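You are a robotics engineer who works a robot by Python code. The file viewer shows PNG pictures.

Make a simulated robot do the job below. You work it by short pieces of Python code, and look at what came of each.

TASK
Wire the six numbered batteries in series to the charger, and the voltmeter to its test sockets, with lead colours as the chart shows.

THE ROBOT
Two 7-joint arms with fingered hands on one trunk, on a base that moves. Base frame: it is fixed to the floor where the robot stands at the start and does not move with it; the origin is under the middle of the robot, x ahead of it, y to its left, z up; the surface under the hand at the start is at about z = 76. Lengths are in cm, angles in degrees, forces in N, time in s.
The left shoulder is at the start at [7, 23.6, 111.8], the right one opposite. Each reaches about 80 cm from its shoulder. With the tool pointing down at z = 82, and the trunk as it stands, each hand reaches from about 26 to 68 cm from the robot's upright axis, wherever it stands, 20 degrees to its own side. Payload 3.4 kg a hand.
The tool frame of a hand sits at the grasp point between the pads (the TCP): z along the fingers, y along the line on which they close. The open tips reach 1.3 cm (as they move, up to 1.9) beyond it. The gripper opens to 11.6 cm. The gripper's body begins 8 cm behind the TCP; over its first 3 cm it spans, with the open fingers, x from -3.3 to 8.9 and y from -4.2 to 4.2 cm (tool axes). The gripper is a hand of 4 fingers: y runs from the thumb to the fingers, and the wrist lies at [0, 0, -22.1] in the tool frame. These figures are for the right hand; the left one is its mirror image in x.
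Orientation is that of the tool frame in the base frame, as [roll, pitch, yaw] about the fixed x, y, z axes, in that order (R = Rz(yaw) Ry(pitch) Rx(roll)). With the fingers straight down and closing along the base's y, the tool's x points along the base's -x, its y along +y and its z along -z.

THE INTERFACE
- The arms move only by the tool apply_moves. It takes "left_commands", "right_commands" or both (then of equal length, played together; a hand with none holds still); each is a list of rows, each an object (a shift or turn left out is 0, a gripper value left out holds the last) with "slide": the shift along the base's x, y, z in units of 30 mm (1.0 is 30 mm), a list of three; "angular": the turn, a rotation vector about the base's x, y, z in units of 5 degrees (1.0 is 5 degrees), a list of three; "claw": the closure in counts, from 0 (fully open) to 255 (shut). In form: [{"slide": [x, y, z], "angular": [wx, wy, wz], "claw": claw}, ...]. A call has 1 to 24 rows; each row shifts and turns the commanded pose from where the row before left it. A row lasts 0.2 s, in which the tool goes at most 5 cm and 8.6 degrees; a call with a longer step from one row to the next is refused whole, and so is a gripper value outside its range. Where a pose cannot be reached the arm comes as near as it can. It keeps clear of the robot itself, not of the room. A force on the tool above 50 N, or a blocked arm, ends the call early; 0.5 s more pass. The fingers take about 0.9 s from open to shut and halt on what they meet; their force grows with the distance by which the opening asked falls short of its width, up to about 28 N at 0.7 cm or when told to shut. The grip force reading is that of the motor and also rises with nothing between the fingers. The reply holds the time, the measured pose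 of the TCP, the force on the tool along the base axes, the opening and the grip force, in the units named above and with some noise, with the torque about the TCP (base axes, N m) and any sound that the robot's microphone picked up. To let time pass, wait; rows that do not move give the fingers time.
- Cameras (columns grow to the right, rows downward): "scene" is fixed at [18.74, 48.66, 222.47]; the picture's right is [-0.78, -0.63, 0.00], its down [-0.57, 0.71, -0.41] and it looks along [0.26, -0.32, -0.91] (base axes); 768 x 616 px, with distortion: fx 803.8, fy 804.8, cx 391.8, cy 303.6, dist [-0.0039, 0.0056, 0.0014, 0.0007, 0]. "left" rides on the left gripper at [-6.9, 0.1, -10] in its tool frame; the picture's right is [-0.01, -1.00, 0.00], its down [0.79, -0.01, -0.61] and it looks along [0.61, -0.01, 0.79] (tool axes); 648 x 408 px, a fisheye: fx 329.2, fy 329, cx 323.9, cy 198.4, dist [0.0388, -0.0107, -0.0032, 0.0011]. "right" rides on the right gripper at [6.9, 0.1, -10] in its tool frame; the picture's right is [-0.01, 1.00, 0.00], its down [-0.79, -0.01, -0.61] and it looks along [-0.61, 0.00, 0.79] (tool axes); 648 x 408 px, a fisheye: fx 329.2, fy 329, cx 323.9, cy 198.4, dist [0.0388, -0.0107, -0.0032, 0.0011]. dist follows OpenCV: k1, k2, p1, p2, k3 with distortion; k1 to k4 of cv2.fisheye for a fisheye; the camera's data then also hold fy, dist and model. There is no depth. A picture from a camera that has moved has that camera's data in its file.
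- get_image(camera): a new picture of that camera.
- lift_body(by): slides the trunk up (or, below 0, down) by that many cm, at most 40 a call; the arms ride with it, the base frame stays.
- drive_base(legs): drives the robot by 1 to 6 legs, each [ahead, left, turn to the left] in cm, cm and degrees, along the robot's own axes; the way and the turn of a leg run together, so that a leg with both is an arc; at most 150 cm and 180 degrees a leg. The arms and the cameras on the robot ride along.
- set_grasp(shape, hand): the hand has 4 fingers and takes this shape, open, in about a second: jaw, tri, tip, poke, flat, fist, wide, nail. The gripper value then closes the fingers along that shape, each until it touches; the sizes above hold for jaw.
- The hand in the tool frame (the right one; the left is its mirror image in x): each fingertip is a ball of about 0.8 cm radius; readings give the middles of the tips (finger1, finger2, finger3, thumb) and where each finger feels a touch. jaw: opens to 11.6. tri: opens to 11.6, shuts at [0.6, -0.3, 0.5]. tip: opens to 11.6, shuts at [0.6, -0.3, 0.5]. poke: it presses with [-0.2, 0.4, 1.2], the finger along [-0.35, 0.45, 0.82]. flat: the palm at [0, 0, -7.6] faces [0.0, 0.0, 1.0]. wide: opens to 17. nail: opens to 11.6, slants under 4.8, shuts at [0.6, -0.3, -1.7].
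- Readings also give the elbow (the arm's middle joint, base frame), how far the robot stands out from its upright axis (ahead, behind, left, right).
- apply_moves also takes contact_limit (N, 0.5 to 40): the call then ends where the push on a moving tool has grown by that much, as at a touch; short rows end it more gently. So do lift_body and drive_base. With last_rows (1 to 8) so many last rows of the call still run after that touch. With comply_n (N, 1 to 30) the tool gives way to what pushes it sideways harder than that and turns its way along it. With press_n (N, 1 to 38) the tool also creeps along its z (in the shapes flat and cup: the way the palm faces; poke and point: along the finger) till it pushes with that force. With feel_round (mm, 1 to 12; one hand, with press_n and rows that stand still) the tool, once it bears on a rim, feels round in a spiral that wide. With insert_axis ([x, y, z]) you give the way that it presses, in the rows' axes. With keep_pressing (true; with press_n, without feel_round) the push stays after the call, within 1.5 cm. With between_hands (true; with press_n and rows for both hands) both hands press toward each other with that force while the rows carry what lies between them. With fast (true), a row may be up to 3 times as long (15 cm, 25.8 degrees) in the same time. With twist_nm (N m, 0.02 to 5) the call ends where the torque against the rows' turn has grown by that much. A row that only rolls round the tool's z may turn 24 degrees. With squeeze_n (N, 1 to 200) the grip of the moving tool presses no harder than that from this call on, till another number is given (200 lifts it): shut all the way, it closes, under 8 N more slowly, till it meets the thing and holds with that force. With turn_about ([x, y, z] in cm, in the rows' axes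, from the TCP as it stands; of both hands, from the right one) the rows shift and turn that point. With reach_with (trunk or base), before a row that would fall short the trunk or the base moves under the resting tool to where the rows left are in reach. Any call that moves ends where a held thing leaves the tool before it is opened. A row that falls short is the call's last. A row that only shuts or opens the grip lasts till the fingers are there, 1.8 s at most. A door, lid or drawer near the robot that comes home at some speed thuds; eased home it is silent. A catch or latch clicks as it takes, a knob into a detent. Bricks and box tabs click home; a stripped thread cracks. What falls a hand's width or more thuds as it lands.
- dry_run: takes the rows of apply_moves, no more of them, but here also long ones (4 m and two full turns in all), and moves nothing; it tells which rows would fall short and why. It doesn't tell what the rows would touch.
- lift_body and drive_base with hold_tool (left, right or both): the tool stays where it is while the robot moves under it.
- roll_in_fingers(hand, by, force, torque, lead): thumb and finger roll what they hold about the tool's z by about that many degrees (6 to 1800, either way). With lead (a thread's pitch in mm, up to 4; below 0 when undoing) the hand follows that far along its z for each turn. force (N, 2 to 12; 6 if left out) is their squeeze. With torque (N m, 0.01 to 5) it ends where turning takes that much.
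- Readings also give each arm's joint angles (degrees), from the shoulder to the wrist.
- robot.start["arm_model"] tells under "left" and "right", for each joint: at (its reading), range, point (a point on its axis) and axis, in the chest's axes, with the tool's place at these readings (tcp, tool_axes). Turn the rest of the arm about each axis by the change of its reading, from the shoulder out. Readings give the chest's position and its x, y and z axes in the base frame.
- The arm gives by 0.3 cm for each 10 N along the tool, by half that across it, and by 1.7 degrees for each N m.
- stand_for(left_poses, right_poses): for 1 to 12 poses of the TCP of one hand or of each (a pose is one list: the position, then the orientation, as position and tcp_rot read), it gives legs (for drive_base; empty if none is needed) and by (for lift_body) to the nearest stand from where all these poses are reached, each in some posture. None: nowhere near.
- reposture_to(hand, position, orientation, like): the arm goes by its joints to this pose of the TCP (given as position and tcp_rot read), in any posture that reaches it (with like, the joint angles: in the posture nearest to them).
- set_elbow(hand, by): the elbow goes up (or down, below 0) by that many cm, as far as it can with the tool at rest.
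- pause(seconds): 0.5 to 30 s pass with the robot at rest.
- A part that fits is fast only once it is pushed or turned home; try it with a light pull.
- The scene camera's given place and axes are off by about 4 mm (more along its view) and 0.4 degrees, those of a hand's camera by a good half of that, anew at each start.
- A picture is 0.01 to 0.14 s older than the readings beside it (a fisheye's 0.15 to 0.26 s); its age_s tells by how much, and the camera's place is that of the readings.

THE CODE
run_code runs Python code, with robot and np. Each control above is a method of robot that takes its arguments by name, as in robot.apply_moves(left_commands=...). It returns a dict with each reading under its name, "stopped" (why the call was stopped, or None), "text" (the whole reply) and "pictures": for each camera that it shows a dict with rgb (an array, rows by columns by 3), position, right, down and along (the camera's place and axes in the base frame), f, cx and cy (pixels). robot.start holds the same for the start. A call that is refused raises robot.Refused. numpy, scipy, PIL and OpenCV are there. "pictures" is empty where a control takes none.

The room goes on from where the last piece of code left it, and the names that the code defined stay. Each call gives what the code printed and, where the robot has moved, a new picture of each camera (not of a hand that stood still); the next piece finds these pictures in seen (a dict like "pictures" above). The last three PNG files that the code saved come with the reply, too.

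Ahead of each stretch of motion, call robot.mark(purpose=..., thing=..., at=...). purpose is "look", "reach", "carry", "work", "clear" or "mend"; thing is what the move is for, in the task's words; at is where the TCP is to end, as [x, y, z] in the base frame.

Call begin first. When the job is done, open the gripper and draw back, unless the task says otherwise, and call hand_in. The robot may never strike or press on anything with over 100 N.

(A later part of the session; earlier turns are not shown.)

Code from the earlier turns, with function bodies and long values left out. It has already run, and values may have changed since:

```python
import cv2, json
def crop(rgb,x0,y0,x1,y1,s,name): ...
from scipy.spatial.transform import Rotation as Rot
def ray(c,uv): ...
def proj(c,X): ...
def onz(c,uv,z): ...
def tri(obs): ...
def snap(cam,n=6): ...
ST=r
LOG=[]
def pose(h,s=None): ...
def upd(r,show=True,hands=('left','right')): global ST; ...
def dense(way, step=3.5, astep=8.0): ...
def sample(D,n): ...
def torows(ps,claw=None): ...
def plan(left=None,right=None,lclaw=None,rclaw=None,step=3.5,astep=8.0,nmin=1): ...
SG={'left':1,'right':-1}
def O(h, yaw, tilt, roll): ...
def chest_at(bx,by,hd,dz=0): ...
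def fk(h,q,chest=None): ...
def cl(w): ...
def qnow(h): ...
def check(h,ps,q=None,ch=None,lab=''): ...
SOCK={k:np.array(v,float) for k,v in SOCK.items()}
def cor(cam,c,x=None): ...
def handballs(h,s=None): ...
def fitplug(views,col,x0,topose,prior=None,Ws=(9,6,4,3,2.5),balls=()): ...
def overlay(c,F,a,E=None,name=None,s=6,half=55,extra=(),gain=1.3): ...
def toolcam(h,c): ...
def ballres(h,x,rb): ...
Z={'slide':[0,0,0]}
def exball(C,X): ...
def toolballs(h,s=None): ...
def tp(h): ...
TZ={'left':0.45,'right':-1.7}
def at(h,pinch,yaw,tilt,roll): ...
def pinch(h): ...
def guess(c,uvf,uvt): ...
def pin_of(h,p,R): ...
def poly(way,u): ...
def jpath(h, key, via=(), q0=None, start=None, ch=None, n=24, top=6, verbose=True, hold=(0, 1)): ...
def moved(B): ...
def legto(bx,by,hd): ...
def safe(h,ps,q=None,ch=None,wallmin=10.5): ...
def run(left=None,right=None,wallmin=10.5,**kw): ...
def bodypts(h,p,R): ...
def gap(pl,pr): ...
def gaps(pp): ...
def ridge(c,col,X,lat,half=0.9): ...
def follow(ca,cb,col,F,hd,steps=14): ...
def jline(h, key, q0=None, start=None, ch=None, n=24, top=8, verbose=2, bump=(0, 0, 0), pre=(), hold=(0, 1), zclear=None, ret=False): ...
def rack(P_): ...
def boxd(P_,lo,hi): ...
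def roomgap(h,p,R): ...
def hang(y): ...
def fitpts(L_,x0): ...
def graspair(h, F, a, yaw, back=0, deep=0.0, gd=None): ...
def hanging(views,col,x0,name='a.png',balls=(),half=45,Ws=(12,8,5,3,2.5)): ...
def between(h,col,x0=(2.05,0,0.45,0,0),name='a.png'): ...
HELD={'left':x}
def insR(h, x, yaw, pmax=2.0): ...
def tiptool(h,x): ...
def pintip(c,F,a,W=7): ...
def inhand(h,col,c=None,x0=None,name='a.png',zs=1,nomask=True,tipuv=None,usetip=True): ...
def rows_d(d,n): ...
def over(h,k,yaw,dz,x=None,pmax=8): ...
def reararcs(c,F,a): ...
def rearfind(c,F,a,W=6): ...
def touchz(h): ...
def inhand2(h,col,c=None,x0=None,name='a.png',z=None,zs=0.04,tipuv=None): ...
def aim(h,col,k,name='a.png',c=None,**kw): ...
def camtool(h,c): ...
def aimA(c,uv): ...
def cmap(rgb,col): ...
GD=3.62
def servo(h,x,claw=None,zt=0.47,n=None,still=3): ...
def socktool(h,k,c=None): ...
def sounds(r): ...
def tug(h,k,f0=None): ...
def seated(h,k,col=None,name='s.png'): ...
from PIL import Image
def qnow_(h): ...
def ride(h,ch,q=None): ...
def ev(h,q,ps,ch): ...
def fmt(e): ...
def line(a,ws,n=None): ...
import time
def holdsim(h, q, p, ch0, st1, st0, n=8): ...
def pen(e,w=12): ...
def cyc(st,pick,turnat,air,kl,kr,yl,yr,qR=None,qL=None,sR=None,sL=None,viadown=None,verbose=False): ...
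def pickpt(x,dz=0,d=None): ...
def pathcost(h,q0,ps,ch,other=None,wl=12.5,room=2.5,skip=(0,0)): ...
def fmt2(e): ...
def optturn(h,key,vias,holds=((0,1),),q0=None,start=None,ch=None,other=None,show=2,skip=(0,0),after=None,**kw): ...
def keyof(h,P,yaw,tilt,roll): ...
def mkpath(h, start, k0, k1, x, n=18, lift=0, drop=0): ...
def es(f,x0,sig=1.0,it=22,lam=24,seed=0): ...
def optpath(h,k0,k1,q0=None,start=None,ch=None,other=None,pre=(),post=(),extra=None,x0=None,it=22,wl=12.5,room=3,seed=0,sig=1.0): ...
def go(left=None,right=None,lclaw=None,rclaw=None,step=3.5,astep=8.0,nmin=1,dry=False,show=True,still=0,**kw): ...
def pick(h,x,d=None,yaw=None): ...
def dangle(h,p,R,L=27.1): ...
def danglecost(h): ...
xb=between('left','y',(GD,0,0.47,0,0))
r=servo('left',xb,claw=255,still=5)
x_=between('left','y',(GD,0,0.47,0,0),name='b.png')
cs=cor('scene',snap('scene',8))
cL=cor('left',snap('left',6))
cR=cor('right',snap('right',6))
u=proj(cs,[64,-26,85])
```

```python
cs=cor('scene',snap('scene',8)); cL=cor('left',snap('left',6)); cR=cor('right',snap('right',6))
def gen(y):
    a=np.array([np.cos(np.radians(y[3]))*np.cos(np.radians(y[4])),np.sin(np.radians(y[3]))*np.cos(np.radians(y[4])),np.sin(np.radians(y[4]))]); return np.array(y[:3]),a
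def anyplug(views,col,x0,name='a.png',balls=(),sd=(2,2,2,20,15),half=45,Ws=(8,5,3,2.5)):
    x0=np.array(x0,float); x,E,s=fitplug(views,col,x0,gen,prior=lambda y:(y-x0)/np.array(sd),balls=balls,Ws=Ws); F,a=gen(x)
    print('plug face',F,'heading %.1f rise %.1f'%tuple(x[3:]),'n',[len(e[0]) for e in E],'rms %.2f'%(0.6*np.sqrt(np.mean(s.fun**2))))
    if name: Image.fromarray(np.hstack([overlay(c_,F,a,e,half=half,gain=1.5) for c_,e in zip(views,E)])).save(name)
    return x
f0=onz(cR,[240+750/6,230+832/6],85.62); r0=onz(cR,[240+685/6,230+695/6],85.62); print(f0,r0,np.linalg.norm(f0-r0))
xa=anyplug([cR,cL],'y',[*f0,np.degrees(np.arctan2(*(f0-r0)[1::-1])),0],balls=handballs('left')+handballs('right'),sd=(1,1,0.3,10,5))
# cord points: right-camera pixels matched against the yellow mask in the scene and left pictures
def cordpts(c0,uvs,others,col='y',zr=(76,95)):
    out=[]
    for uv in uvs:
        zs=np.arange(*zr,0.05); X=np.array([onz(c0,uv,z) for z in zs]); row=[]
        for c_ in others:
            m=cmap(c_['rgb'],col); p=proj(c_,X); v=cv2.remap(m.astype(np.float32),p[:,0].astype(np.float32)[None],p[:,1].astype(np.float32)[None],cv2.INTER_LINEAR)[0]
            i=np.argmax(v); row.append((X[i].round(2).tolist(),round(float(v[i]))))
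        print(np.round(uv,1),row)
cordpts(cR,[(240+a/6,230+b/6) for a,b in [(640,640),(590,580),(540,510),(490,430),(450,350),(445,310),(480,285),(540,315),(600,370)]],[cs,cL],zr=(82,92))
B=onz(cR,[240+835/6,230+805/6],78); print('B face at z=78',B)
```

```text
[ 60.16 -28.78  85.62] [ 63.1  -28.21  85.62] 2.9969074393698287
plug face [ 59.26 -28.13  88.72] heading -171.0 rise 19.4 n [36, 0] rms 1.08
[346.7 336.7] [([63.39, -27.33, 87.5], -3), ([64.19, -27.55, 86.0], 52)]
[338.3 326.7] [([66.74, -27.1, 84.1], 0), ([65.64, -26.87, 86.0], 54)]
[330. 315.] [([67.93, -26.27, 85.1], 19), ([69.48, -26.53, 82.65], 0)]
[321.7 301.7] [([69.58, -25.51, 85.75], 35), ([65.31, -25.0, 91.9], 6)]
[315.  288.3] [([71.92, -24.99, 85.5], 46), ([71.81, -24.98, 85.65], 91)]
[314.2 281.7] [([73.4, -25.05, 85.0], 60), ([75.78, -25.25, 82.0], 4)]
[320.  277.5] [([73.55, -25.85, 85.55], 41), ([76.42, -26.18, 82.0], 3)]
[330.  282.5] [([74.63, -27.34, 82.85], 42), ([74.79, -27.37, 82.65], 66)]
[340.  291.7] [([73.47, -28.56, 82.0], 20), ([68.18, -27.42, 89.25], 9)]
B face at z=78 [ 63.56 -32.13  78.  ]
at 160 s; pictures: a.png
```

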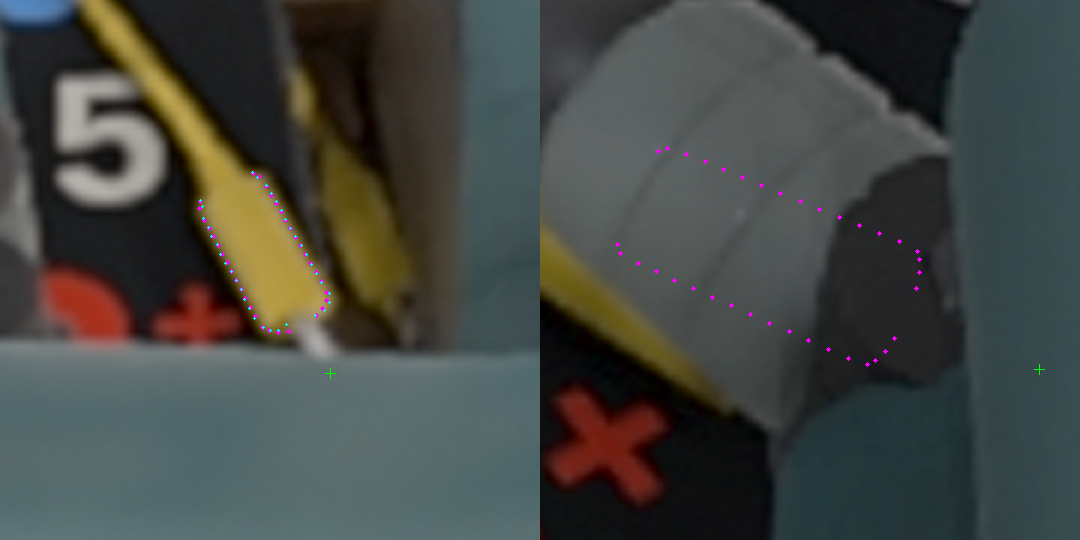

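```python
TZ['right']=-1.55
PA=np.array([62.2,-28.35,85.85]); ya=18
st0=(*ST['robot x, y, heading'],0.3)
res=[]; t0=time.time()
Lpark=at('left',(54,-8,101),-38,90,180)
for bx in (13,16,19,22):
  for by in (12,15,18,21):
    for hd in (-18,-24,-30,-36):
        st=(bx,by,hd,0.3); ch=chest_at(*st)
        sR=fk('right',qnow('right'),ch)[:2]; rg=roomgap('right',*sR)
        if rg<3: continue
        w=line(sR,[at('right',PA+[-2,0,14],ya/2,45,180),at('right',PA+[0,0,5],ya,0,180),at('right',PA,ya,0,180)]); e1=ev('right',qnow('right'),w,ch)
        w2=line(w[-1],[at('right',PA+[-1,0,8],ya,15,180),at('right',(58,-25,107),-5,90,180),at('right',SOCK['6+']+[0,0,10],-7,90,180),at('right',SOCK['6+']+[0,0,2],-7,90,180)]); e2=ev('right',e1['q'],w2,ch)
        sL=fk('left',qnow('left'),ch)[:2]
        e3=ev('left',qnow('left'),line(sL,[Lpark,at('left',(60,-19,97),-38,90,180),at('left',SOCK['5-']+[0,0,10],-38,90,180),at('left',SOCK['5-']+[0,0,2.5],-38,90,180)]),ch)
        res.append((pen(e1)+pen(e2)+pen(e3)+0.3*np.hypot(bx-st0[0],by-st0[1]),st,e1,e2,e3,sR[0],sL[0]))
res.sort(key=lambda x:x[0]); print(time.time()-t0,len(res))
for r_ in res[:6]:
    print('%.0f'%r_[0],r_[1],r_[5].round(),r_[6].round()); [print('    ',fmt(e)) for e in r_[2:5]]
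```

```text
7.2103002071380615 52
32 (19, 21, -30, 0.3) [ 67. -21. 112.] [ 73. -19.  96.]
     q [ 76  12 -64  35  64 -92  61] elb [ 35. -19. 107.] zmin 98 wall 13.3 margin 18 err 0.0 dq 13
     q [ 42  40 -53  66  34  13 113] elb [ 19. -25.  97.] zmin 97 wall 12.5 margin 19 err 0.0 dq 16
     q [  71  -21 -118   41  -12  -61 -149] elb [ 51.  16. 103.] zmin 103 wall 60.4 margin 2 err 0.0 dq 11
35 (22, 21, -30, 0.3) [ 70. -21. 112.] [ 76. -19.  96.]
     q [ 71  23 -63  53  64 -95  67] elb [ 34. -23. 105.] zmin 98 wall 12.9 margin 16 err 0.0 dq 12
     q [ 34  44 -45  74  26  11 118] elb [ 19. -25.  96.] zmin 96 wall 12.3 margin 14 err 0.0 dq 15
     q [  72  -21 -119   46  -11  -66 -150] elb [ 54.  16. 103.] zmin 103 wall 60.5 margin 1 err 0.0 dq 10
64 (19, 18, -30, 0.3) [ 67. -24. 112.] [ 73. -22.  96.]
     q [ 74  14 -64  45  63 -94  68] elb [ 34. -23. 106.] zmin 97 wall 10.6 margin 17 err 0.0 dq 12
     q [ 34  37 -42  73  21   7 116] elb [ 18. -26.  94.] zmin 94 wall 9.8 margin 15 err 0.0 dq 13
     q [  75  -12 -118   57  -12  -68 -149] elb [ 54.  15. 104.] zmin 104 wall 60.0 margin 4 err 0.0 dq 10
86 (16, 18, -24, 0.3) [ 68. -18. 112.] [ 74. -16.  96.]
     q [ 73  19 -61  43  62 -94  68] elb [ 34. -23. 106.] zmin 98 wall 10.2 margin 17 err 0.0 dq 12
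     q [ 29  38 -33  73  13   6 123] elb [ 18. -26.  94.] zmin 94 wall 8.9 margin 15 err 0.0 dq 14
     q [  71  -23 -119   38  -15  -55 -146] elb [ 47.  16. 103.] zmin 103 wall 59.9 margin 0 err 0.0 dq 12
98 (16, 15, -30, 0.3) [ 64. -27. 112.] [ 70. -25.  96.]
     q [ 77   3 -65  30  62 -91  65] elb [ 34. -22. 107.] zmin 97 wall 8.5 margin 19 err 0.0 dq 15
     q [ 34  29 -39  71  12   4 120] elb [ 18. -27.  93.] zmin 93 wall 7.6 margin 17 err 0.0 dq 19
     q [  77   -4 -118   65  -14  -68 -147] elb [ 54.  15. 105.] zmin 105 wall 59.6 margin 6 err 0.0 dq 11
98 (13, 15, -24, 0.3) [ 65. -21. 112.] [ 71. -19.  96.]
     q [ 78   7 -62  26  61 -90  64] elb [ 34. -21. 108.] zmin 97 wall 8.3 margin 19 err 0.0 dq 16
     q [ 31  31 -32  71   6   3 124] elb [ 18. -27.  93.] zmin 93 wall 6.9 margin 18 err 0.0 dq 22
     q [  74  -14 -118   48  -17  -56 -145] elb [ 48.  15. 104.] zmin 104 wall 59.6 margin 9 err 0.0 dq 11
at 160 s; pictures: none, as the robot has not moved
```

```python
res=[]; t0=time.time()
for bx in (17,20,23,26):
  for by in (15,18,21):
    for hd in (-30,-34,-38,-42):
        st=(bx,by,hd,0.3); ch=chest_at(*st)
        hR=holdsim('right',qnow('right'),pose('right'),None,st,st0,4); hL=holdsim('left',qnow('left'),pose('left'),None,st,st0,4)
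        sR=pose('right'); sL=pose('left')
        w=line(sR,[at('right',PA+[-2,2,14],ya/2,45,180),at('right',PA+[0,0,5],ya,0,180),at('right',PA,ya,0,180)]); e1=ev('right',hR['q'],w,ch)
        w2=line(w[-1],[at('right',PA+[-1,0,8],ya,15,180),at('right',(60,-25,107),-8,90,180),at('right',SOCK['6+']+[0,0,10],-9,90,180),at('right',SOCK['6+']+[0,0,2],-9,90,180)]); e2=ev('right',e1['q'],w2,ch)
        e3=ev('left',hL['q'],line(sL,[at('left',(56,-12,101),-42,90,180),at('left',(60,-19,97),-42,90,180),at('left',SOCK['5-']+[0,0,10],-40,90,180),at('left',SOCK['5-']+[0,0,2.5],-40,90,180)]),ch)
        res.append((pen(hR)+pen(hL)+pen(e1)+pen(e2)+pen(e3)+0.3*np.hypot(bx-st0[0],by-st0[1]),st,hR,hL,e1,e2,e3))
res.sort(key=lambda x:x[0]); print(time.time()-t0,len(res))
for r_ in res[:5]:
    print('%.0f'%r_[0],r_[1]); [print('    ',fmt(e)) for e in r_[2:]]
```

```text
6.290450096130371 48
15 (20, 21, -34, 0.3)
     q [ 20  51 -12 134  32 -40 122] elb [  8. -25.  97.] zmin 96 wall 16.1 margin 10 err 0.0 dq 0
     q [  82   -7 -109   80   -4  -84 -153] elb [ 58.  17. 107.] zmin 107 wall 62.0 margin 16 err 0.0 dq 0
     q [ 77   9 -66  34  65 -92  60] elb [ 34. -19. 107.] zmin 99 wall 13.2 margin 14 err 0.0 dq 14
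     q [ 41  36 -51  68  31  10 112] elb [ 19. -24.  96.] zmin 96 wall 13.4 margin 22 err 0.0 dq 16
     q [  75  -11 -118   57  -11  -69 -149] elb [ 56.  16. 104.] zmin 104 wall 61.0 margin 10 err 0.0 dq 10
22 (17, 21, -30, 0.3)
     q [ 20  51 -10 133  29 -41 123] elb [  8. -25.  97.] zmin 96 wall 15.6 margin 11 err 0.0 dq 0
     q [  82   -9 -110   73   -5  -76 -153] elb [ 54.  19. 107.] zmin 107 wall 63.3 margin 14 err 0.0 dq 0
     q [ 80   4 -64  19  63 -89  55] elb [ 35. -16. 109.] zmin 99 wall 12.8 margin 15 err 0.0 dq 16
     q [ 40  36 -47  65  28   9 114] elb [ 19. -24.  96.] zmin 96 wall 13.0 margin 22 err 0.0 dq 25
     q [  73  -17 -118   44  -13  -59 -148] elb [ 50.  17. 104.] zmin 104 wall 61.2 margin 6 err 0.0 dq 11
37 (20, 18, -38, 0.3)
     q [ 28  42 -22 135  26 -45 121] elb [ 10. -26.  95.] zmin 95 wall 14.8 margin 9 err 0.0 dq 0
     q [  83    4 -111   94   -5  -91 -152] elb [ 61.  15. 108.] zmin 108 wall 60.0 margin 20 err 0.0 dq 0
     q [ 78  -1 -67  29  64 -91  61] elb [ 34. -19. 108.] zmin 97 wall 11.7 margin 13 err 0.0 dq 15
     q [ 40  28 -49  69  24   6 113] elb [ 18. -25.  94.] zmin 94 wall 11.7 margin 22 err 0.0 dq 19
     q [  79    1 -118   75  -12  -78 -149] elb [ 60.  14. 105.] zmin 105 wall 59.5 margin 5 err 0.0 dq 9
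37 (23, 21, -42, 0.3)
     q [ 29  47 -21 132  35 -39 118] elb [  8. -23.  96.] zmin 96 wall 16.9 margin 12 err 0.0 dq 0
     q [  82    0 -110   90   -3  -95 -153] elb [ 62.  14. 108.] zmin 108 wall 59.3 margin 19 err 0.0 dq 0
     q [ 80  -3 -70  25  68 -89  56] elb [ 35. -16. 108.] zmin 99 wall 14.6 margin 16 err 0.0 dq 15
     q [ 50  31 -65  64  40  13 108] elb [ 19. -23.  97.] zmin 96 wall 14.6 margin 24 err 0.0 dq 20
     q [  78   -1 -118   72   -9  -81 -150] elb [ 62.  14. 105.] zmin 105 wall 59.2 margin 1 err 0.0 dq 9
38 (23, 21, -38, 0.3)
     q [ 21  52 -13 136  34 -38 121] elb [  8. -24.  97.] zmin 96 wall 16.6 margin 8 err 0.0 dq 0
     q [  82   -5 -109   86   -4  -91 -153] elb [ 61.  15. 107.] zmin 107 wall 60.3 margin 18 err 0.0 dq 0
     q [ 76  10 -68  42  66 -93  63] elb [ 34. -20. 107.] zmin 99 wall 13.8 margin 12 err 0.0 dq 12
     q [ 43  36 -55  70  35  10 110] elb [ 19. -24.  96.] zmin 96 wall 13.8 margin 20 err 0.0 dq 13
     q [  77   -7 -118   67  -10  -77 -150] elb [ 60.  15. 105.] zmin 105 wall 60.0 margin 4 err 0.0 dq 9
at 160 s; pictures: none, as the robot has not moved
```

```python
robot.mark(purpose='mend',thing='fallen yellow lead',at=at('right',PA+[0,0,4],ya,0,180)[0].round(1).tolist())
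r=upd(robot.drive_base(legs=[legto(19.8,20.8,-34)],hold_tool='both')); print(r['robot x, y, heading'])
assert not r['stopped']
r=upd(robot.set_grasp(shape='nail',hand='right'),False)
wl=[at('left',(57,-17,96),-40,90,180),at('left',(55,-11,99),-42,90,180)]
wr=[at('right',PA+[-2,1,15],ya/2,45,180),at('right',PA+[0,0,4],ya,0,180)]
out,pp,n=plan(wl,wr); print(gaps(pp).round(1),[round(roomgap('right',*x),1) for x in pp['right']]); check('left',pp['left']); check('right',pp['right'])
```

```text
t 162.6 stopped: None
  left p [62.2, -22.4, 95.57] rot [-110.2, 81.9, -148.6] F [-0.3, -0.1, -0.6] T [0.0, 0.02, -0.02] w 0.02 gf 14.6
     q [81.8, -5.8, -109.5, 80.9, -4.8, -83.9, -153.0] elb [57.93, 17.31, 107.48] tips [[-1.9, 0.53, 0.49], [1.92, 0.52, 0.38], [1.84, -0.3, 0.36], [-1.95, -0.43, 0.41]]
  right p [56.3, -23.9, 111.97] rot [-106.4, -89.9, -81.8] F [0.5, -0.8, -0.1] T [0.02, 0.03, -0.02] w 0.0 gf 15.2
     q [21.0, 50.9, -12.8, 134.0, 30.5, -39.9, 121.9] elb [8.2, -24.77, 96.36] tips [[1.86, 0.6, 0.57], [-1.94, 0.44, 0.31], [-1.89, -0.39, 0.49], [1.89, -0.39, 0.43]]
    stands out: [61.0, 26.3, 29.2, 52.2]
    chest position: [20.26, 20.59, 112.07]
[20.05, 20.87, -34.0]
[ 4.2  2.9  2.7  3.6  3.9  2.8  2.2  2.4  3.7  5.2  6.8  9.  11.3] [13.7, 13.0, 12.4, 11.7, 11.1, 10.1, 9.1, 9.1, 9.0, 7.3, 5.5, 3.9, 2.4]
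 left q [  90    5 -111  120   -5 -108 -161] elb [ 62.  21. 111.] elb zmin 108 wall(elb,wrist) 62.3 35.5 wrist zmin 97 margin 7 err 0.0 dq 4
 right q [ 81   8 -66  34  66 -95  61] elb [ 35. -19. 109.] elb zmin 99 wall(elb,wrist) 12.9 15.0 wrist zmin 111 margin 14 err 0.0 dq 19
at 164 s; pictures: scene, right
```

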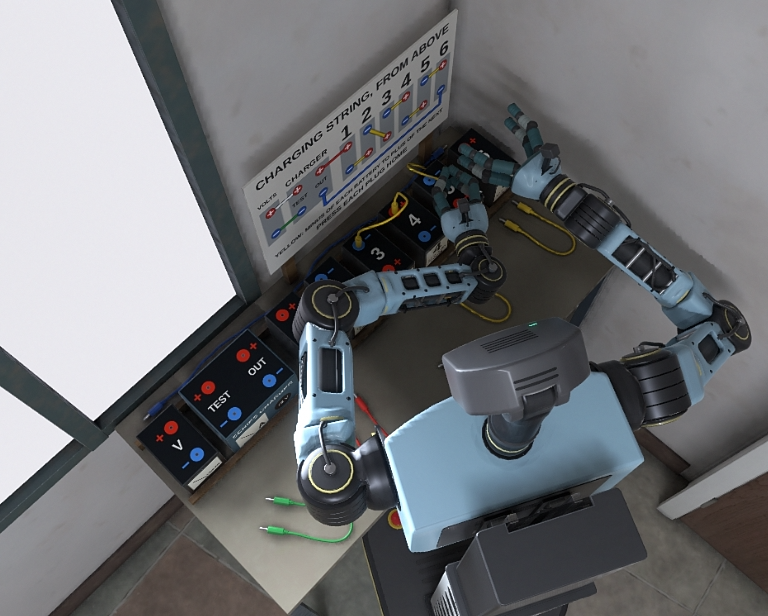

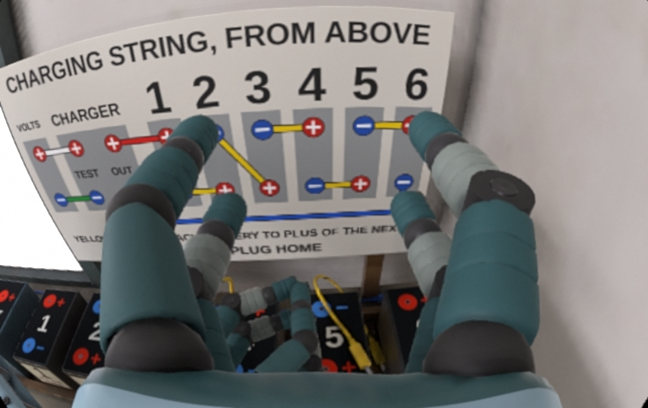

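```python
WIN={}
def plan(left=None,right=None,lclaw=None,rclaw=None,step=3.5,astep=8.0,nmin=1):
    Ds={h:dense([pose(h)]+w,step,astep) for h,w in (('left',left),('right',right)) if w}
    n=max(nmin,int(np.ceil(max(D[2][-1]/np.diff(WIN.get(h,(0,1)))[0] for h,D in Ds.items())-1e-6)))
    out={};pp={}
    for h,D in Ds.items():
        a,b=WIN.get(h,(0,1)); i0=int(np.floor(a*n+1e-6)); i1=int(np.ceil(b*n-1e-6)); s=sample(D,i1-i0)
        pp[h]=[s[0]]*i0+s+[s[-1]]*(n-i1); c_=lclaw if h=='left' else rclaw
        if callable(c_): c_=[c_((i+1)/n) for i in range(n)]
        out[h+'_commands']=torows(pp[h],c_)
    return out,pp,n
def run(left=None,right=None,wallmin=10.5,win=None,mingap=1.0,**kw):
    WIN.clear(); WIN.update(win or {})
    try:
        out,pp,n=plan(left,right,step=kw.get('step',3.5),astep=kw.get('astep',8.0))
        ok=all([safe(h,pp[h],wallmin=wallmin) for h in pp]); g=gaps(pp); print(' rows',n,'hand gap %.1f'%g.min())
        ii=np.unique(np.linspace(0,n,min(n,24)+1).round().astype(int)); d=robot.dry_run(**{h+'_commands':torows([pp[h][i] for i in ii]) for h in pp})
        if not ok or g.min()<mingap or 'every row is in reach' not in d['text']: raise RuntimeError('path refused by my checks: '+d['text'])
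        return go(left,right,**kw)
    finally: WIN.clear()
wl=[at('left',(57.5,-17.5,94),-42,90,180),at('left',(56,-12,95),-46,90,180)]
r=run(wl,wr,lclaw=cl(3.2),rclaw=cl(2.6),win={'left':(0,0.45)},astep=7,still=3)
cR=cor('right',snap('right',6)); cL=cor('left',snap('left',6))
xa=anyplug([cR,cL],'y',[60.2,-28.8,85.65,-168,0],balls=handballs('left')+handballs('right'),sd=(1,1,0.3,10,5),Ws=(16,10,6,3,2.5),half=60)
```

```text
left q [  88    7 -117  117  -10 -101 -156] elb [ 62.  21. 110.] elb zmin 108 wall(elb,wrist) 62.5 35.5 wrist zmin 96 margin 14 err 0.0 dq 6
 right q [ 81   8 -65  34  65 -95  61] elb [ 35. -19. 109.] elb zmin 99 wall(elb,wrist) 13.0 15.0 wrist zmin 111 margin 14 err 0.0 dq 17
 rows 14 hand gap 3.5
t 167.5 stopped: None
  left p [55.93, -11.42, 96.98] rot [156.1, 89.9, 110.1] F [-0.5, -0.1, 0.3] T [0.02, -0.02, 0.0] w 3.06 gf 0.0
     q [87.9, 6.8, -117.1, 116.8, -10.5, -100.7, -156.4] elb [62.07, 21.69, 109.92] tips [[-1.9, 2.42, 0.55], [1.88, 2.39, 0.48], [1.9, -2.34, 0.46], [-1.91, -2.42, 0.42]]
  right p [64.23, -27.77, 88.36] rot [180.0, -0.2, 18.3] F [-0.6, 0.3, -0.5] T [0.03, 0.02, 0.02] w 2.55 gf 0.1
     q [80.6, 7.3, -62.3, 32.9, 62.6, -95.6, 59.4] elb [34.52, -18.53, 108.84] tips [[1.86, 2.11, -1.71], [-1.91, 2.26, -1.69], [-1.85, -2.08, -1.74], [1.86, -2.14, -1.63]]
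    left_mean force: [-0.09, -0.04, 0.22]
    right_mean force: [0.09, -0.39, -0.79]
    left joints allow a turn about the tool's z of: [50.0, -360.0]
    right joints allow a turn about the tool's z of: [110.0, -230.0]
    stands out: [71.4, 26.3, 31.4, 32.0]
    chest position: [20.35, 20.63, 111.99]
plug face [ 60.23 -28.82  85.46] heading -165.6 rise 1.4 n [36, 36] rms 0.59
at 167 s; pictures: scene, right, left, a.png
```

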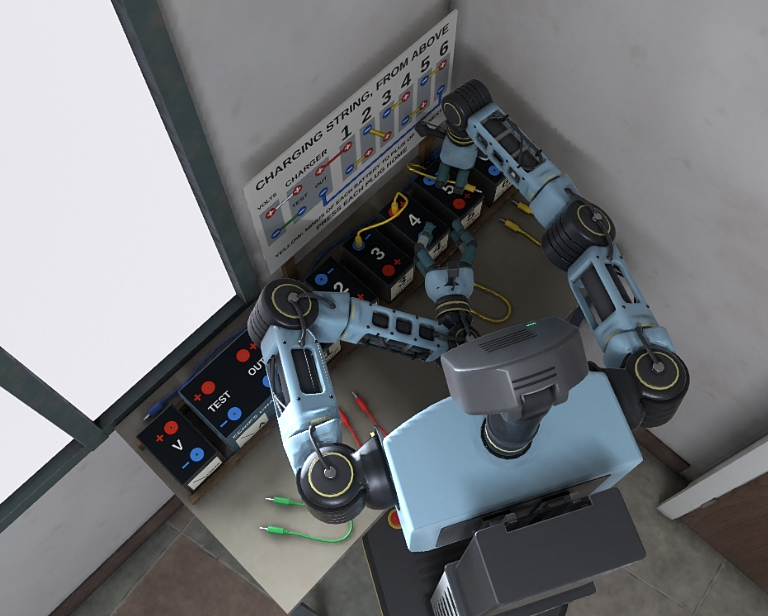

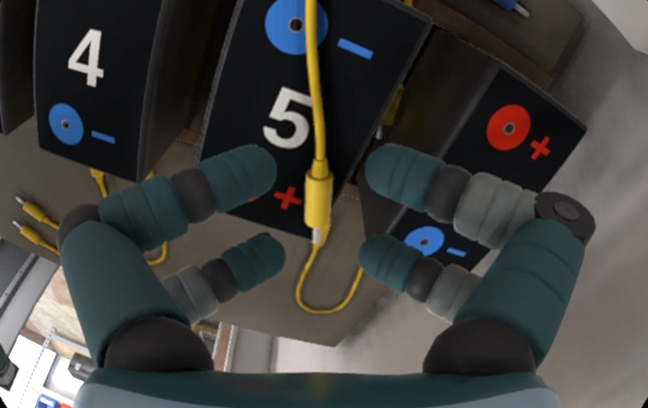

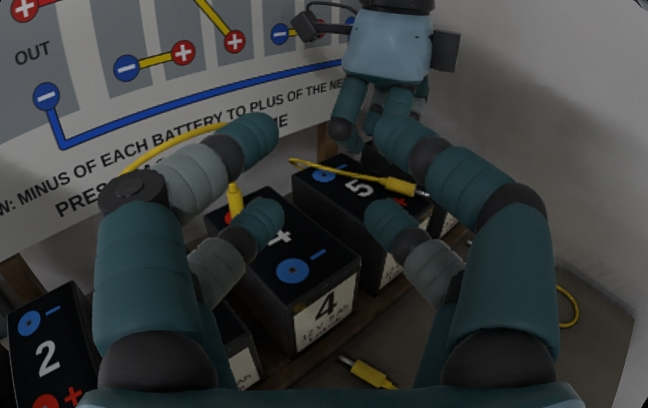

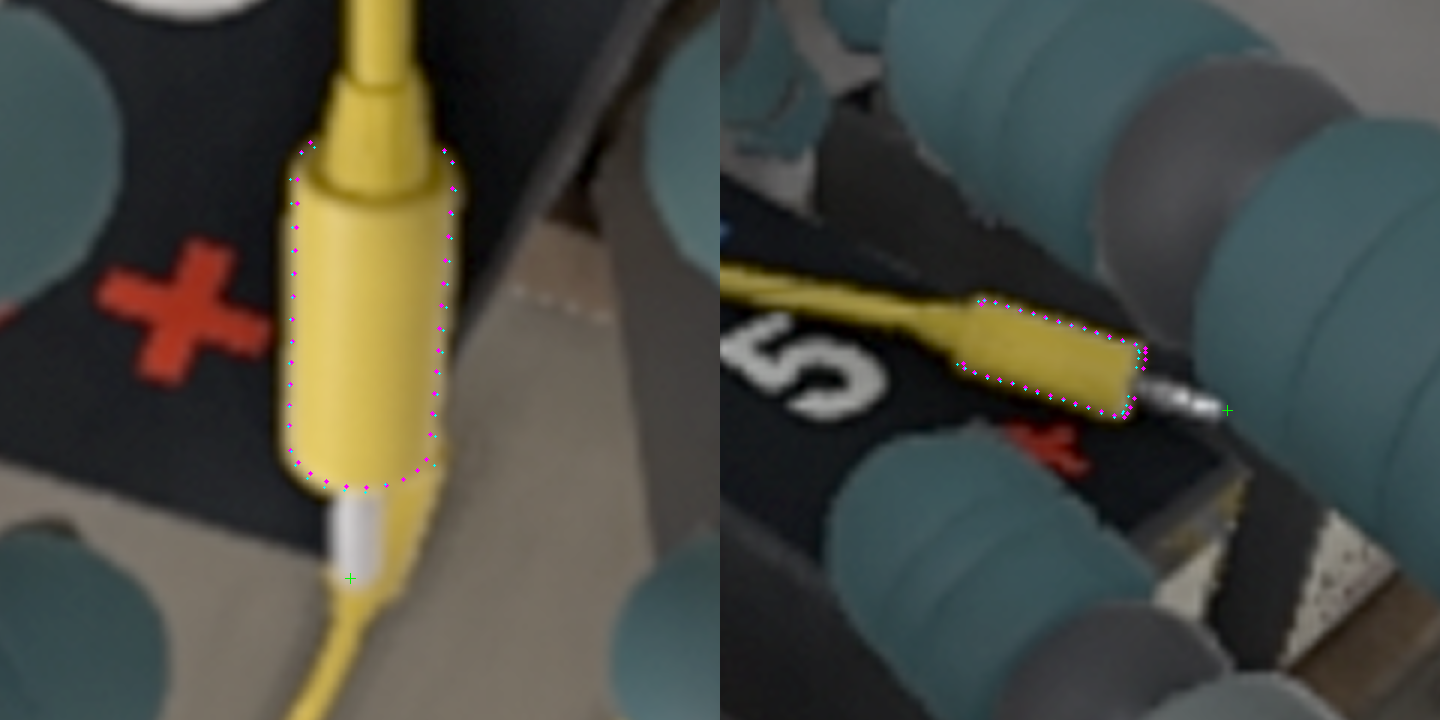

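```python
F,a=gen(xa); Pp=F-a*2.05; Pp[2]=85.02+0.85+0.25; ya=17
R=Rot.from_rotvec(np.radians(-2.5)*np.array([np.cos(np.radians(ya)),np.sin(np.radians(ya)),0])).as_matrix()@O('right',ya,0,180)
w=(Pp-R@np.array([-1.9,0,TZ['right']]),R); print(w[0])
r=go(right=[w],rclaw=cl(2.3),step=1.5,show=False)
r=upd(robot.apply_moves(right_commands=[Z]*4,press_n=3),False); print('on top z',r['right_position'],r['right_ft_force'],r.get('right_touch'))
r=upd(robot.apply_moves(right_commands=[{'claw':255}]+[Z]*3,press_n=3,squeeze_n=5),True,('right',))
x_=between('right','y',(2.05,0,-1.5,0,0))
```

```text
[ 64.05 -27.82  84.57]
on top z [63.91, -27.73, 84.41] [-0.4, 0.3, 1.7] [None, None, [-1.65, -1.72, -0.8], [1.8, -1.79, -0.72]]
t 171.2 stopped: None
  right p [63.94, -27.76, 84.39] rot [177.3, 0.1, 16.8] F [-1.1, 0.0, 1.4] T [0.02, -0.06, 0.0] w 0.02 gf 5.1
     q [75.7, 8.6, -63.4, 36.8, 59.7, -91.4, 63.2] elb [33.81, -18.75, 106.49] tips [[1.93, 0.82, -1.59], [-1.91, 1.3, -1.84], [-1.9, -1.22, -1.79], [1.91, -0.63, -1.59]]
    left_mean force: [-0.22, 0.36, -0.22]
    right_mean force: [-0.17, 0.23, 2.46]
    right_touch: [[1.86, 0.39, -1.02], [-1.81, 0.66, -1.62], [-1.83, -0.6, -1.67], -]
    right joints allow a turn about the tool's z of: [110.0, -230.0]
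    stands out: [70.3, 26.3, 31.4, 32.6]
    chest position: [20.44, 20.62, 112.02]
right between fingers: d 1.59 y 0.04 z -1.73 yaw -3.4 pitch 3.0 n 26 rms 0.23
at 171 s; pictures: scene, right, left, a.png
```

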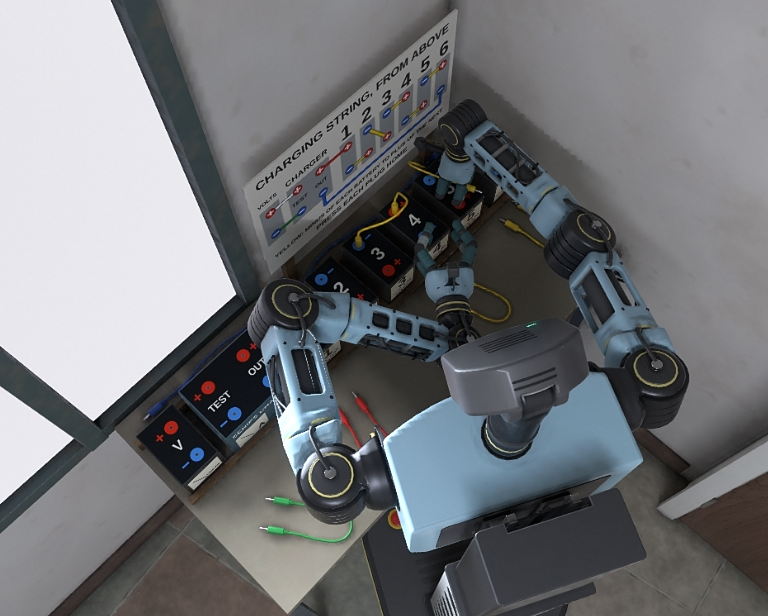

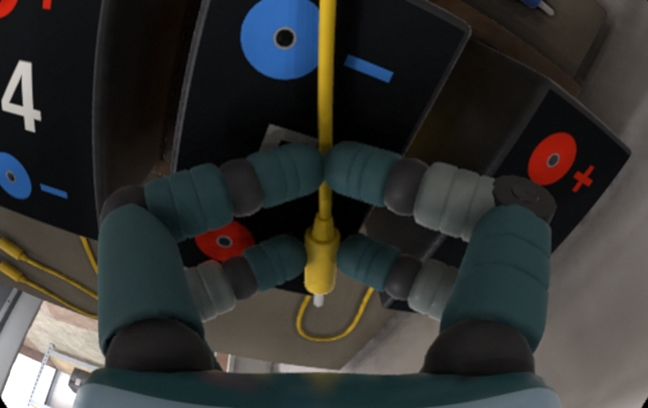

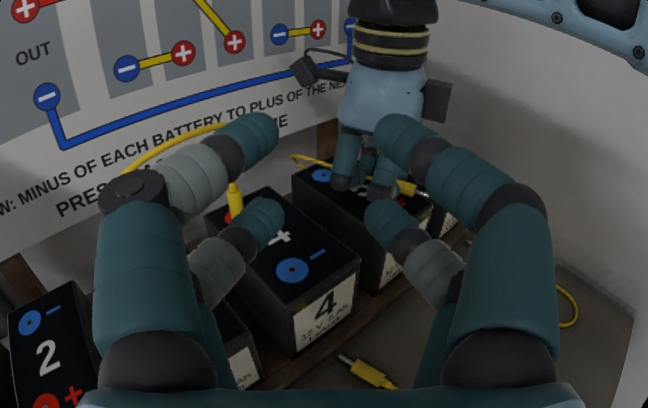

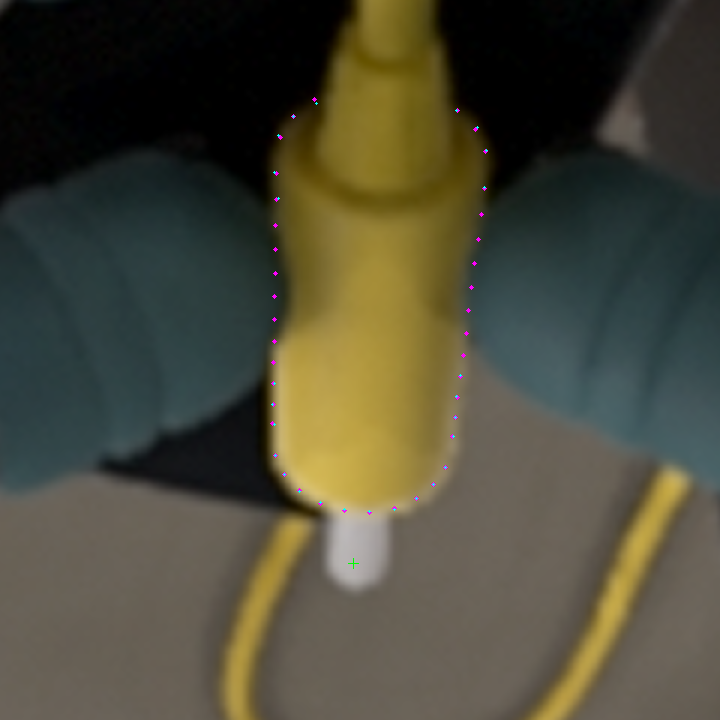

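```python
P0=pinch('right'); HELD['right']=np.array([1.8,0.03,-1.63,-3,2])
robot.mark(purpose='mend',thing='fallen yellow lead',at=[57,-24,110])
r=upd(robot.apply_moves(right_commands=rows_d([0,0,3.2],4)),False)
r=run(right=[at('right',(61,-27.5,99),8,30,180)],step=2.0,astep=6,still=1)
print(sounds(r))
cs=cor('scene',snap('scene',3)); cL=cor('left',snap('left',3))
Image.fromarray((255*(cL['rgb']/255.)**0.7).astype(np.uint8)).resize((1296,816),Image.LANCZOS).save('l.png')
```

```text
right q [ 69  32 -46  81  68 -88  84] elb [ 25. -26. 105.] elb zmin 105 wall(elb,wrist) 15.9 16.1 wrist zmin 110 margin 20 err 0.0 dq 11
 rows 6 hand gap 7.3
t 175.9 stopped: None
  right p [63.13, -26.98, 98.67] rot [-179.5, -30.0, 8.0] F [0.2, 0.0, -0.6] T [0.02, 0.02, -0.05] w 0.02 gf 5.6
     q [68.5, 32.7, -45.6, 81.3, 68.4, -87.4, 83.7] elb [24.53, -26.17, 105.14] tips [[1.89, 0.79, -1.69], [-1.91, 1.15, -1.81], [-1.88, -1.08, -1.82], [1.88, -0.61, -1.67]]
    right_touch: [-, [-1.79, 0.63, -1.62], [-1.9, -0.66, -1.55], -]
    right joints allow a turn about the tool's z of: [90.0, -250.0]
    stands out: [67.4, 26.3, 31.4, 44.5]
    chest position: [20.37, 20.5, 112.03]
[]
at 176 s; pictures: scene, right, left, l.png
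```

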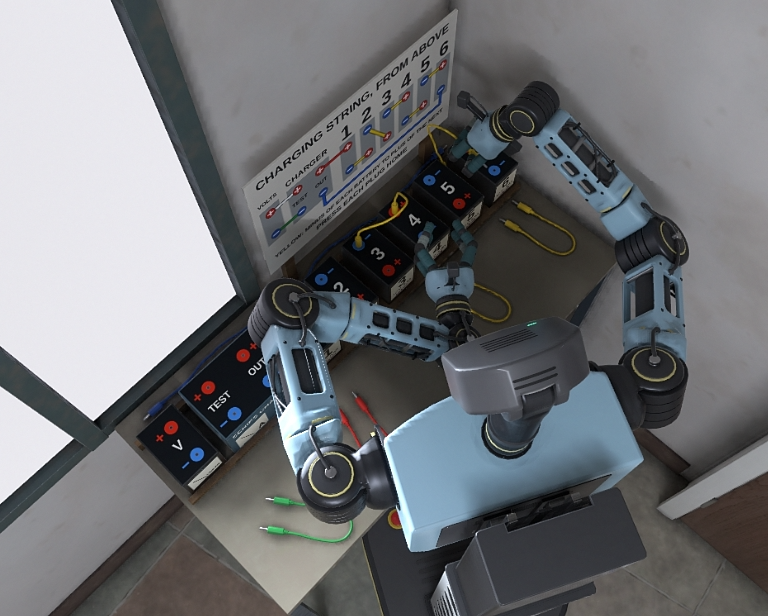

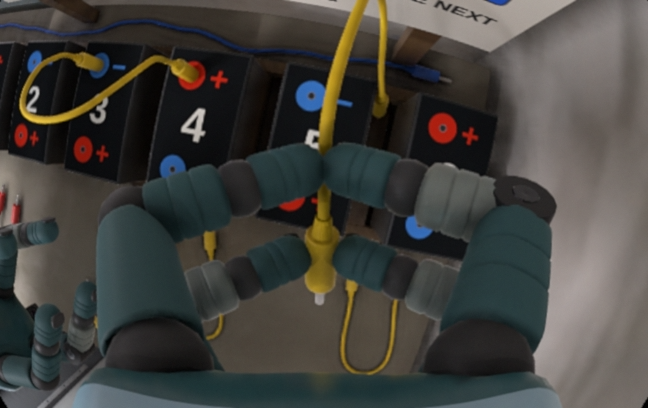

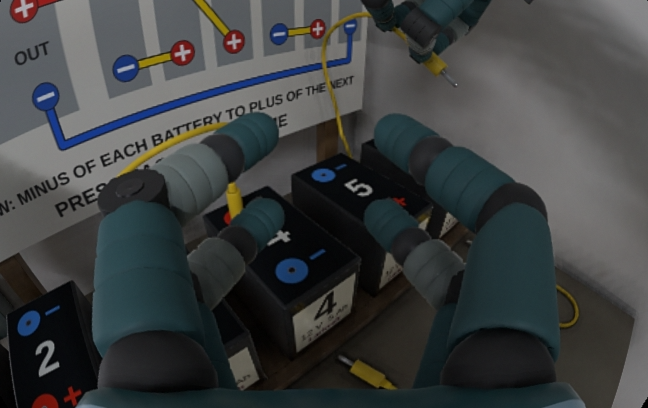

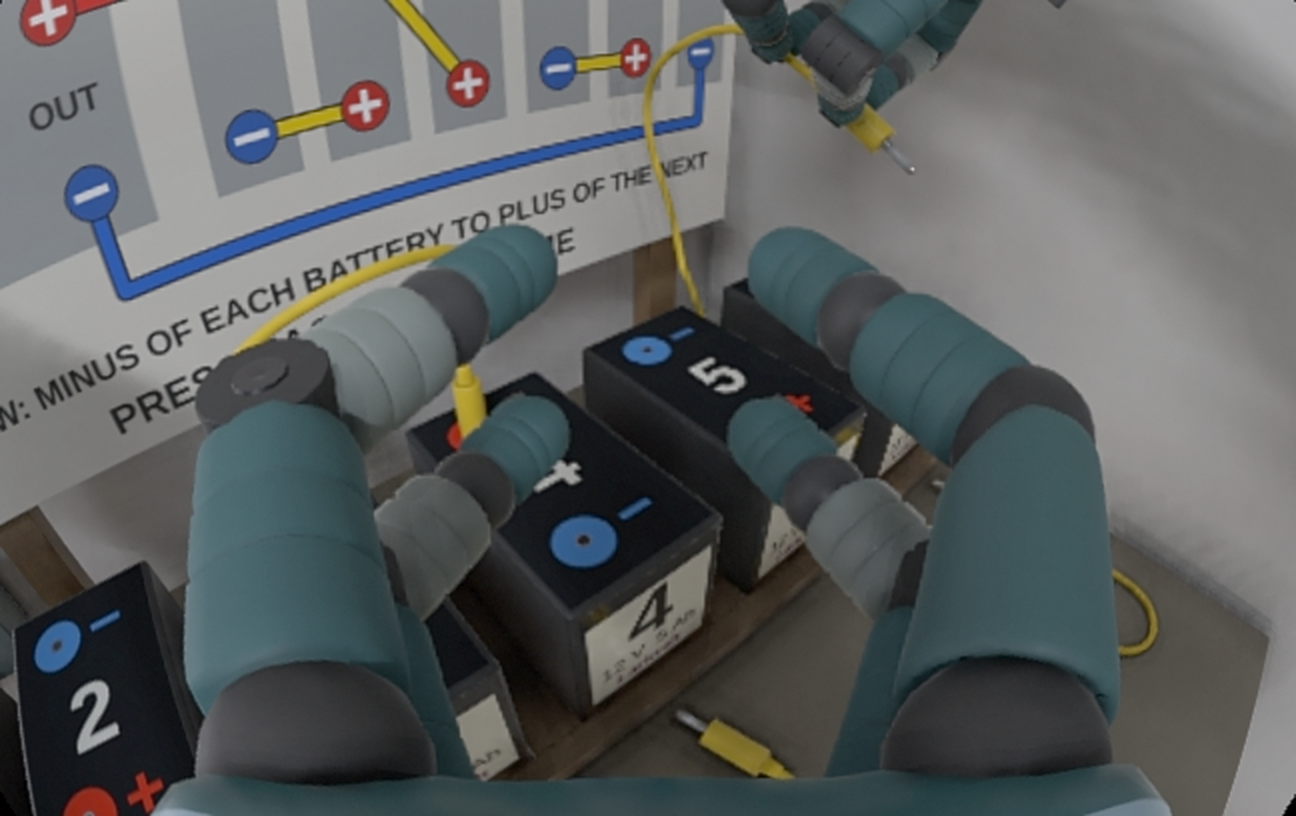

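```python
r=run(right=[at('right',(60.5,-27.5,106),5,45,178),at('right',(58,-27,106),0,90,165)],step=2.2,astep=7,still=5)
print(sounds(r))
cs=cor('scene',snap('scene',3)); cL=cor('left',snap('left',3)); cR=cor('right',snap('right',3))
Image.fromarray((255*(cL['rgb']/255.)**0.7).astype(np.uint8)).resize((1296,816),Image.LANCZOS).save('l.png')
```

```text
right q [ 25  53 -21 119  53 -22  85] elb [  9. -26.  98.] elb zmin 98 wall(elb,wrist) 13.5 15.6 wrist zmin 108 margin 25 err 0.0 dq 9
 rows 11 hand gap 7.2
t 179.2 stopped: None
  right p [59.93, -26.79, 107.78] rot [90.1, -75.1, 89.4] F [0.5, 0.2, -0.6] T [0.02, -0.03, 0.02] w 0.02 gf 5.0
     q [25.2, 52.4, -20.8, 118.2, 52.2, -23.1, 84.9] elb [9.27, -25.88, 97.51] tips [[1.89, 0.79, -1.69], [-1.93, 1.12, -1.8], [-1.88, -1.08, -1.82], [1.88, -0.61, -1.67]]
    left_mean force: [-0.23, -0.2, 0.1]
    right_mean force: [0.01, 0.01, -0.25]
    right_touch: [-, [-1.75, 0.59, -1.51], [-1.89, -0.5, -1.58], -]
    right joints allow a turn about the tool's z of: [140.0, -360.0]
    stands out: [60.4, 26.3, 31.4, 52.6]
    chest position: [20.27, 20.58, 112.01]
[]
at 180 s; pictures: scene, right, left, l.png
```

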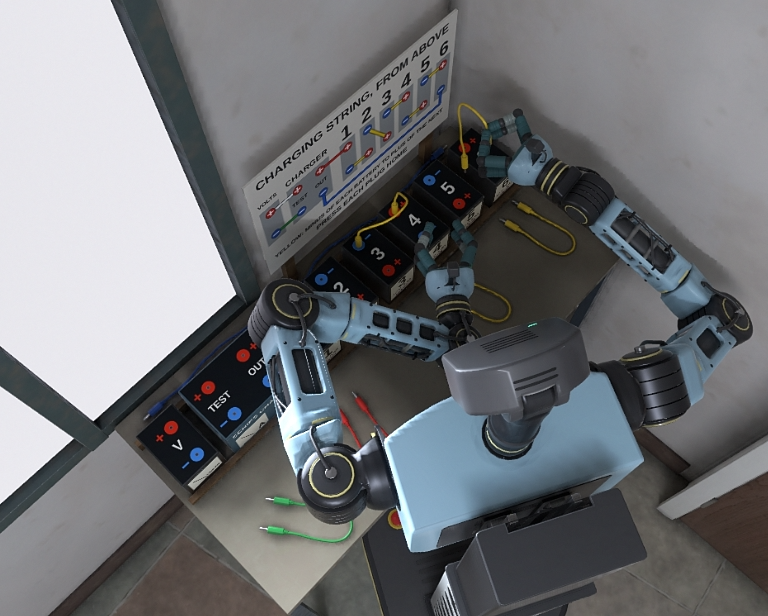

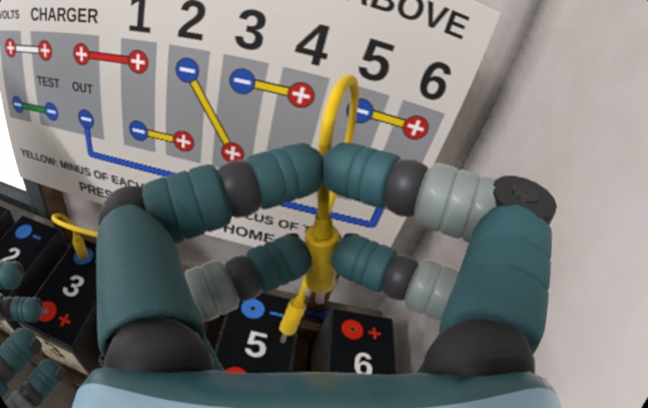

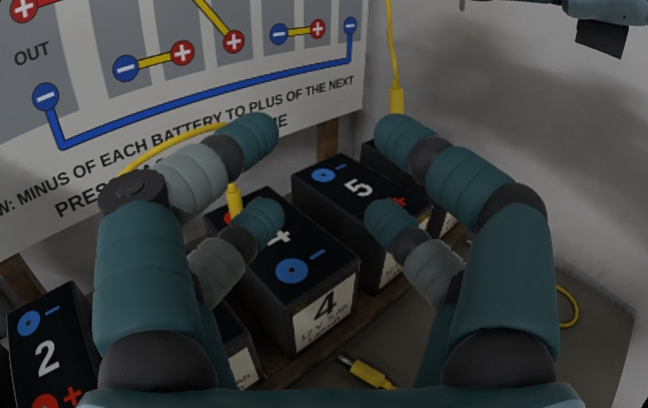

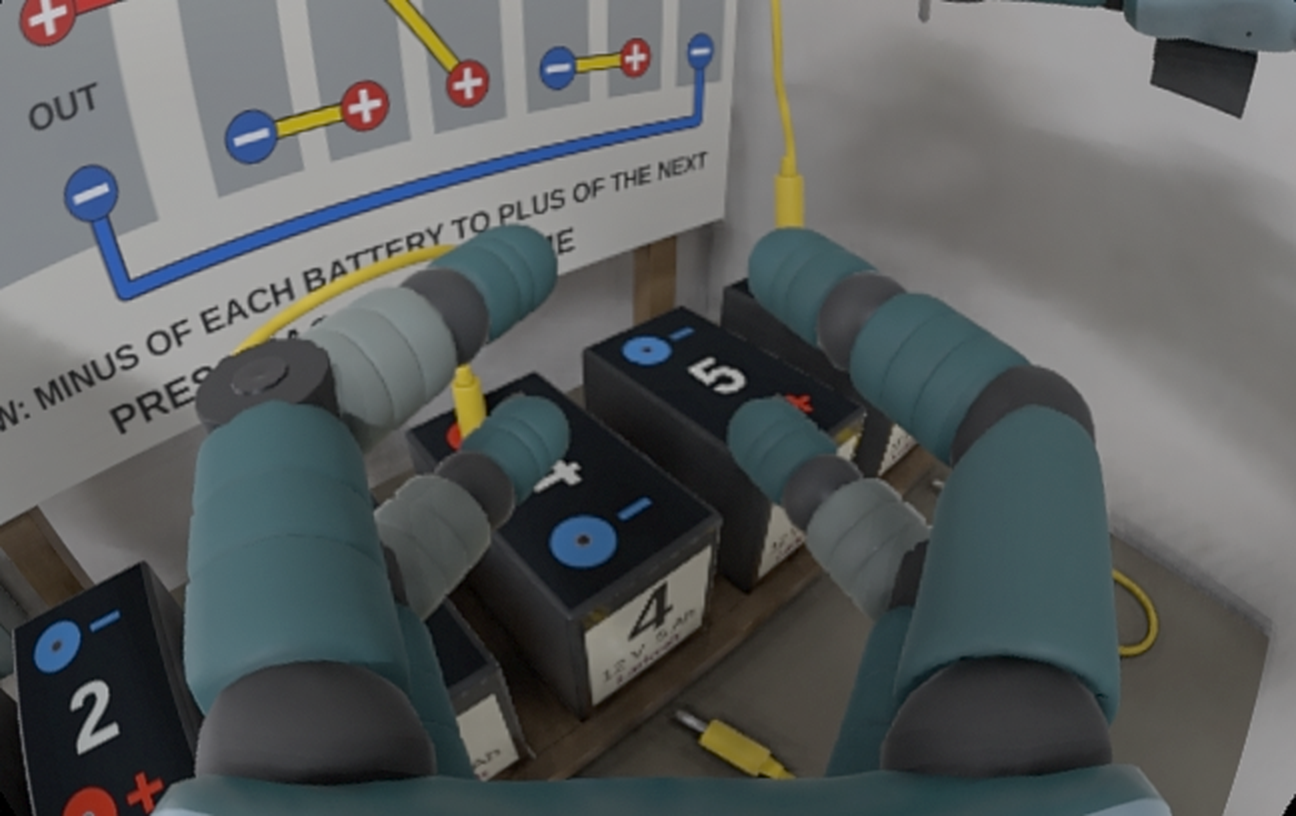

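```python
def intool(s,uvs,y=0):
    p_,R_=pose('right',s); o=R_.T@(cL['position']-p_)
    for uv in uvs:
        d=R_.T@ray(cL,uv); print('  ',(o+d*(y-o[1])/d[1]).round(1),end='')
    print()
s167=[L_ for L_ in LOG if abs(L_['time']-167.5)<0.1][0]; s171=[L_ for L_ in LOG if abs(L_['time']-171.2)<0.1][0]
for y in (-2,0,2):
    print(y); intool(s167,[(433,33),(460,33),(457,72),(432,66)],y); intool(s171,[(425,80),(450,81),(447,122),(424,116)],y); intool(ST,[(578,20),(627,26),(621,58),(576,41)],y)
cs=cor('scene',snap('scene',3)); cL=cor('left',snap('left',3)); cR=cor('right',snap('right',3))
X=tri([(cR,[287,334]),(cs,[465,168])])[0]; print(X)
xh=hanging([cL,cR,cs],'y',[*X,0,0],name='a.png',balls=handballs('right')+handballs('left'),Ws=(16,10,6,4,3,2.5))
```

```text
-2
   [ -3.6  -2.  -12.2]   [ -5.5  -2.  -12.5]   [-5.8 -2.  -9.7]   [-3.9 -2.  -9.7]
   [ -3.5  -2.  -12.8]   [ -5.3  -2.  -13.2]   [-5.6 -2.  -9.9]   [-3.8 -2.  -9.9]
   [-3.5 -2.  -9.4]   [ -2.9  -2.  -12.2]   [ -4.8  -2.  -12.3]   [-4.8 -2.  -9.5]
0
   [ -3.3   0.  -11.9]   [ -5.4   0.  -12.3]   [-5.7  0.  -9.2]   [-3.6  0.  -9.3]
   [ -3.1   0.  -12.2]   [ -5.1   0.  -12.5]   [-5.5  0.  -9. ]   [-3.5  0.  -9. ]
   [-4.1  0.  -9.3]   [ -3.3   0.  -12.3]   [ -5.4   0.  -12.5]   [-5.5  0.  -9.4]
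2
   [ -3.1   2.  -11.7]   [ -5.3   2.  -12.1]   [-5.6  2.  -8.7]   [-3.4  2.  -8.8]
   [ -2.8   2.  -11.5]   [ -4.9   2.  -11.9]   [-5.3  2.  -8.1]   [-3.2  2.  -8.1]
   [-4.6  2.  -9.1]   [ -3.8   2.  -12.5]   [ -6.1   2.  -12.6]   [-6.1  2.  -9.3]
[ 62.73 -28.21  91.55]
hanging face [ 62.31 -28.04  91.88] lean [-16.8   5.9] n [15, 38, 38] rms 0.40
at 181 s; pictures: a.png
```

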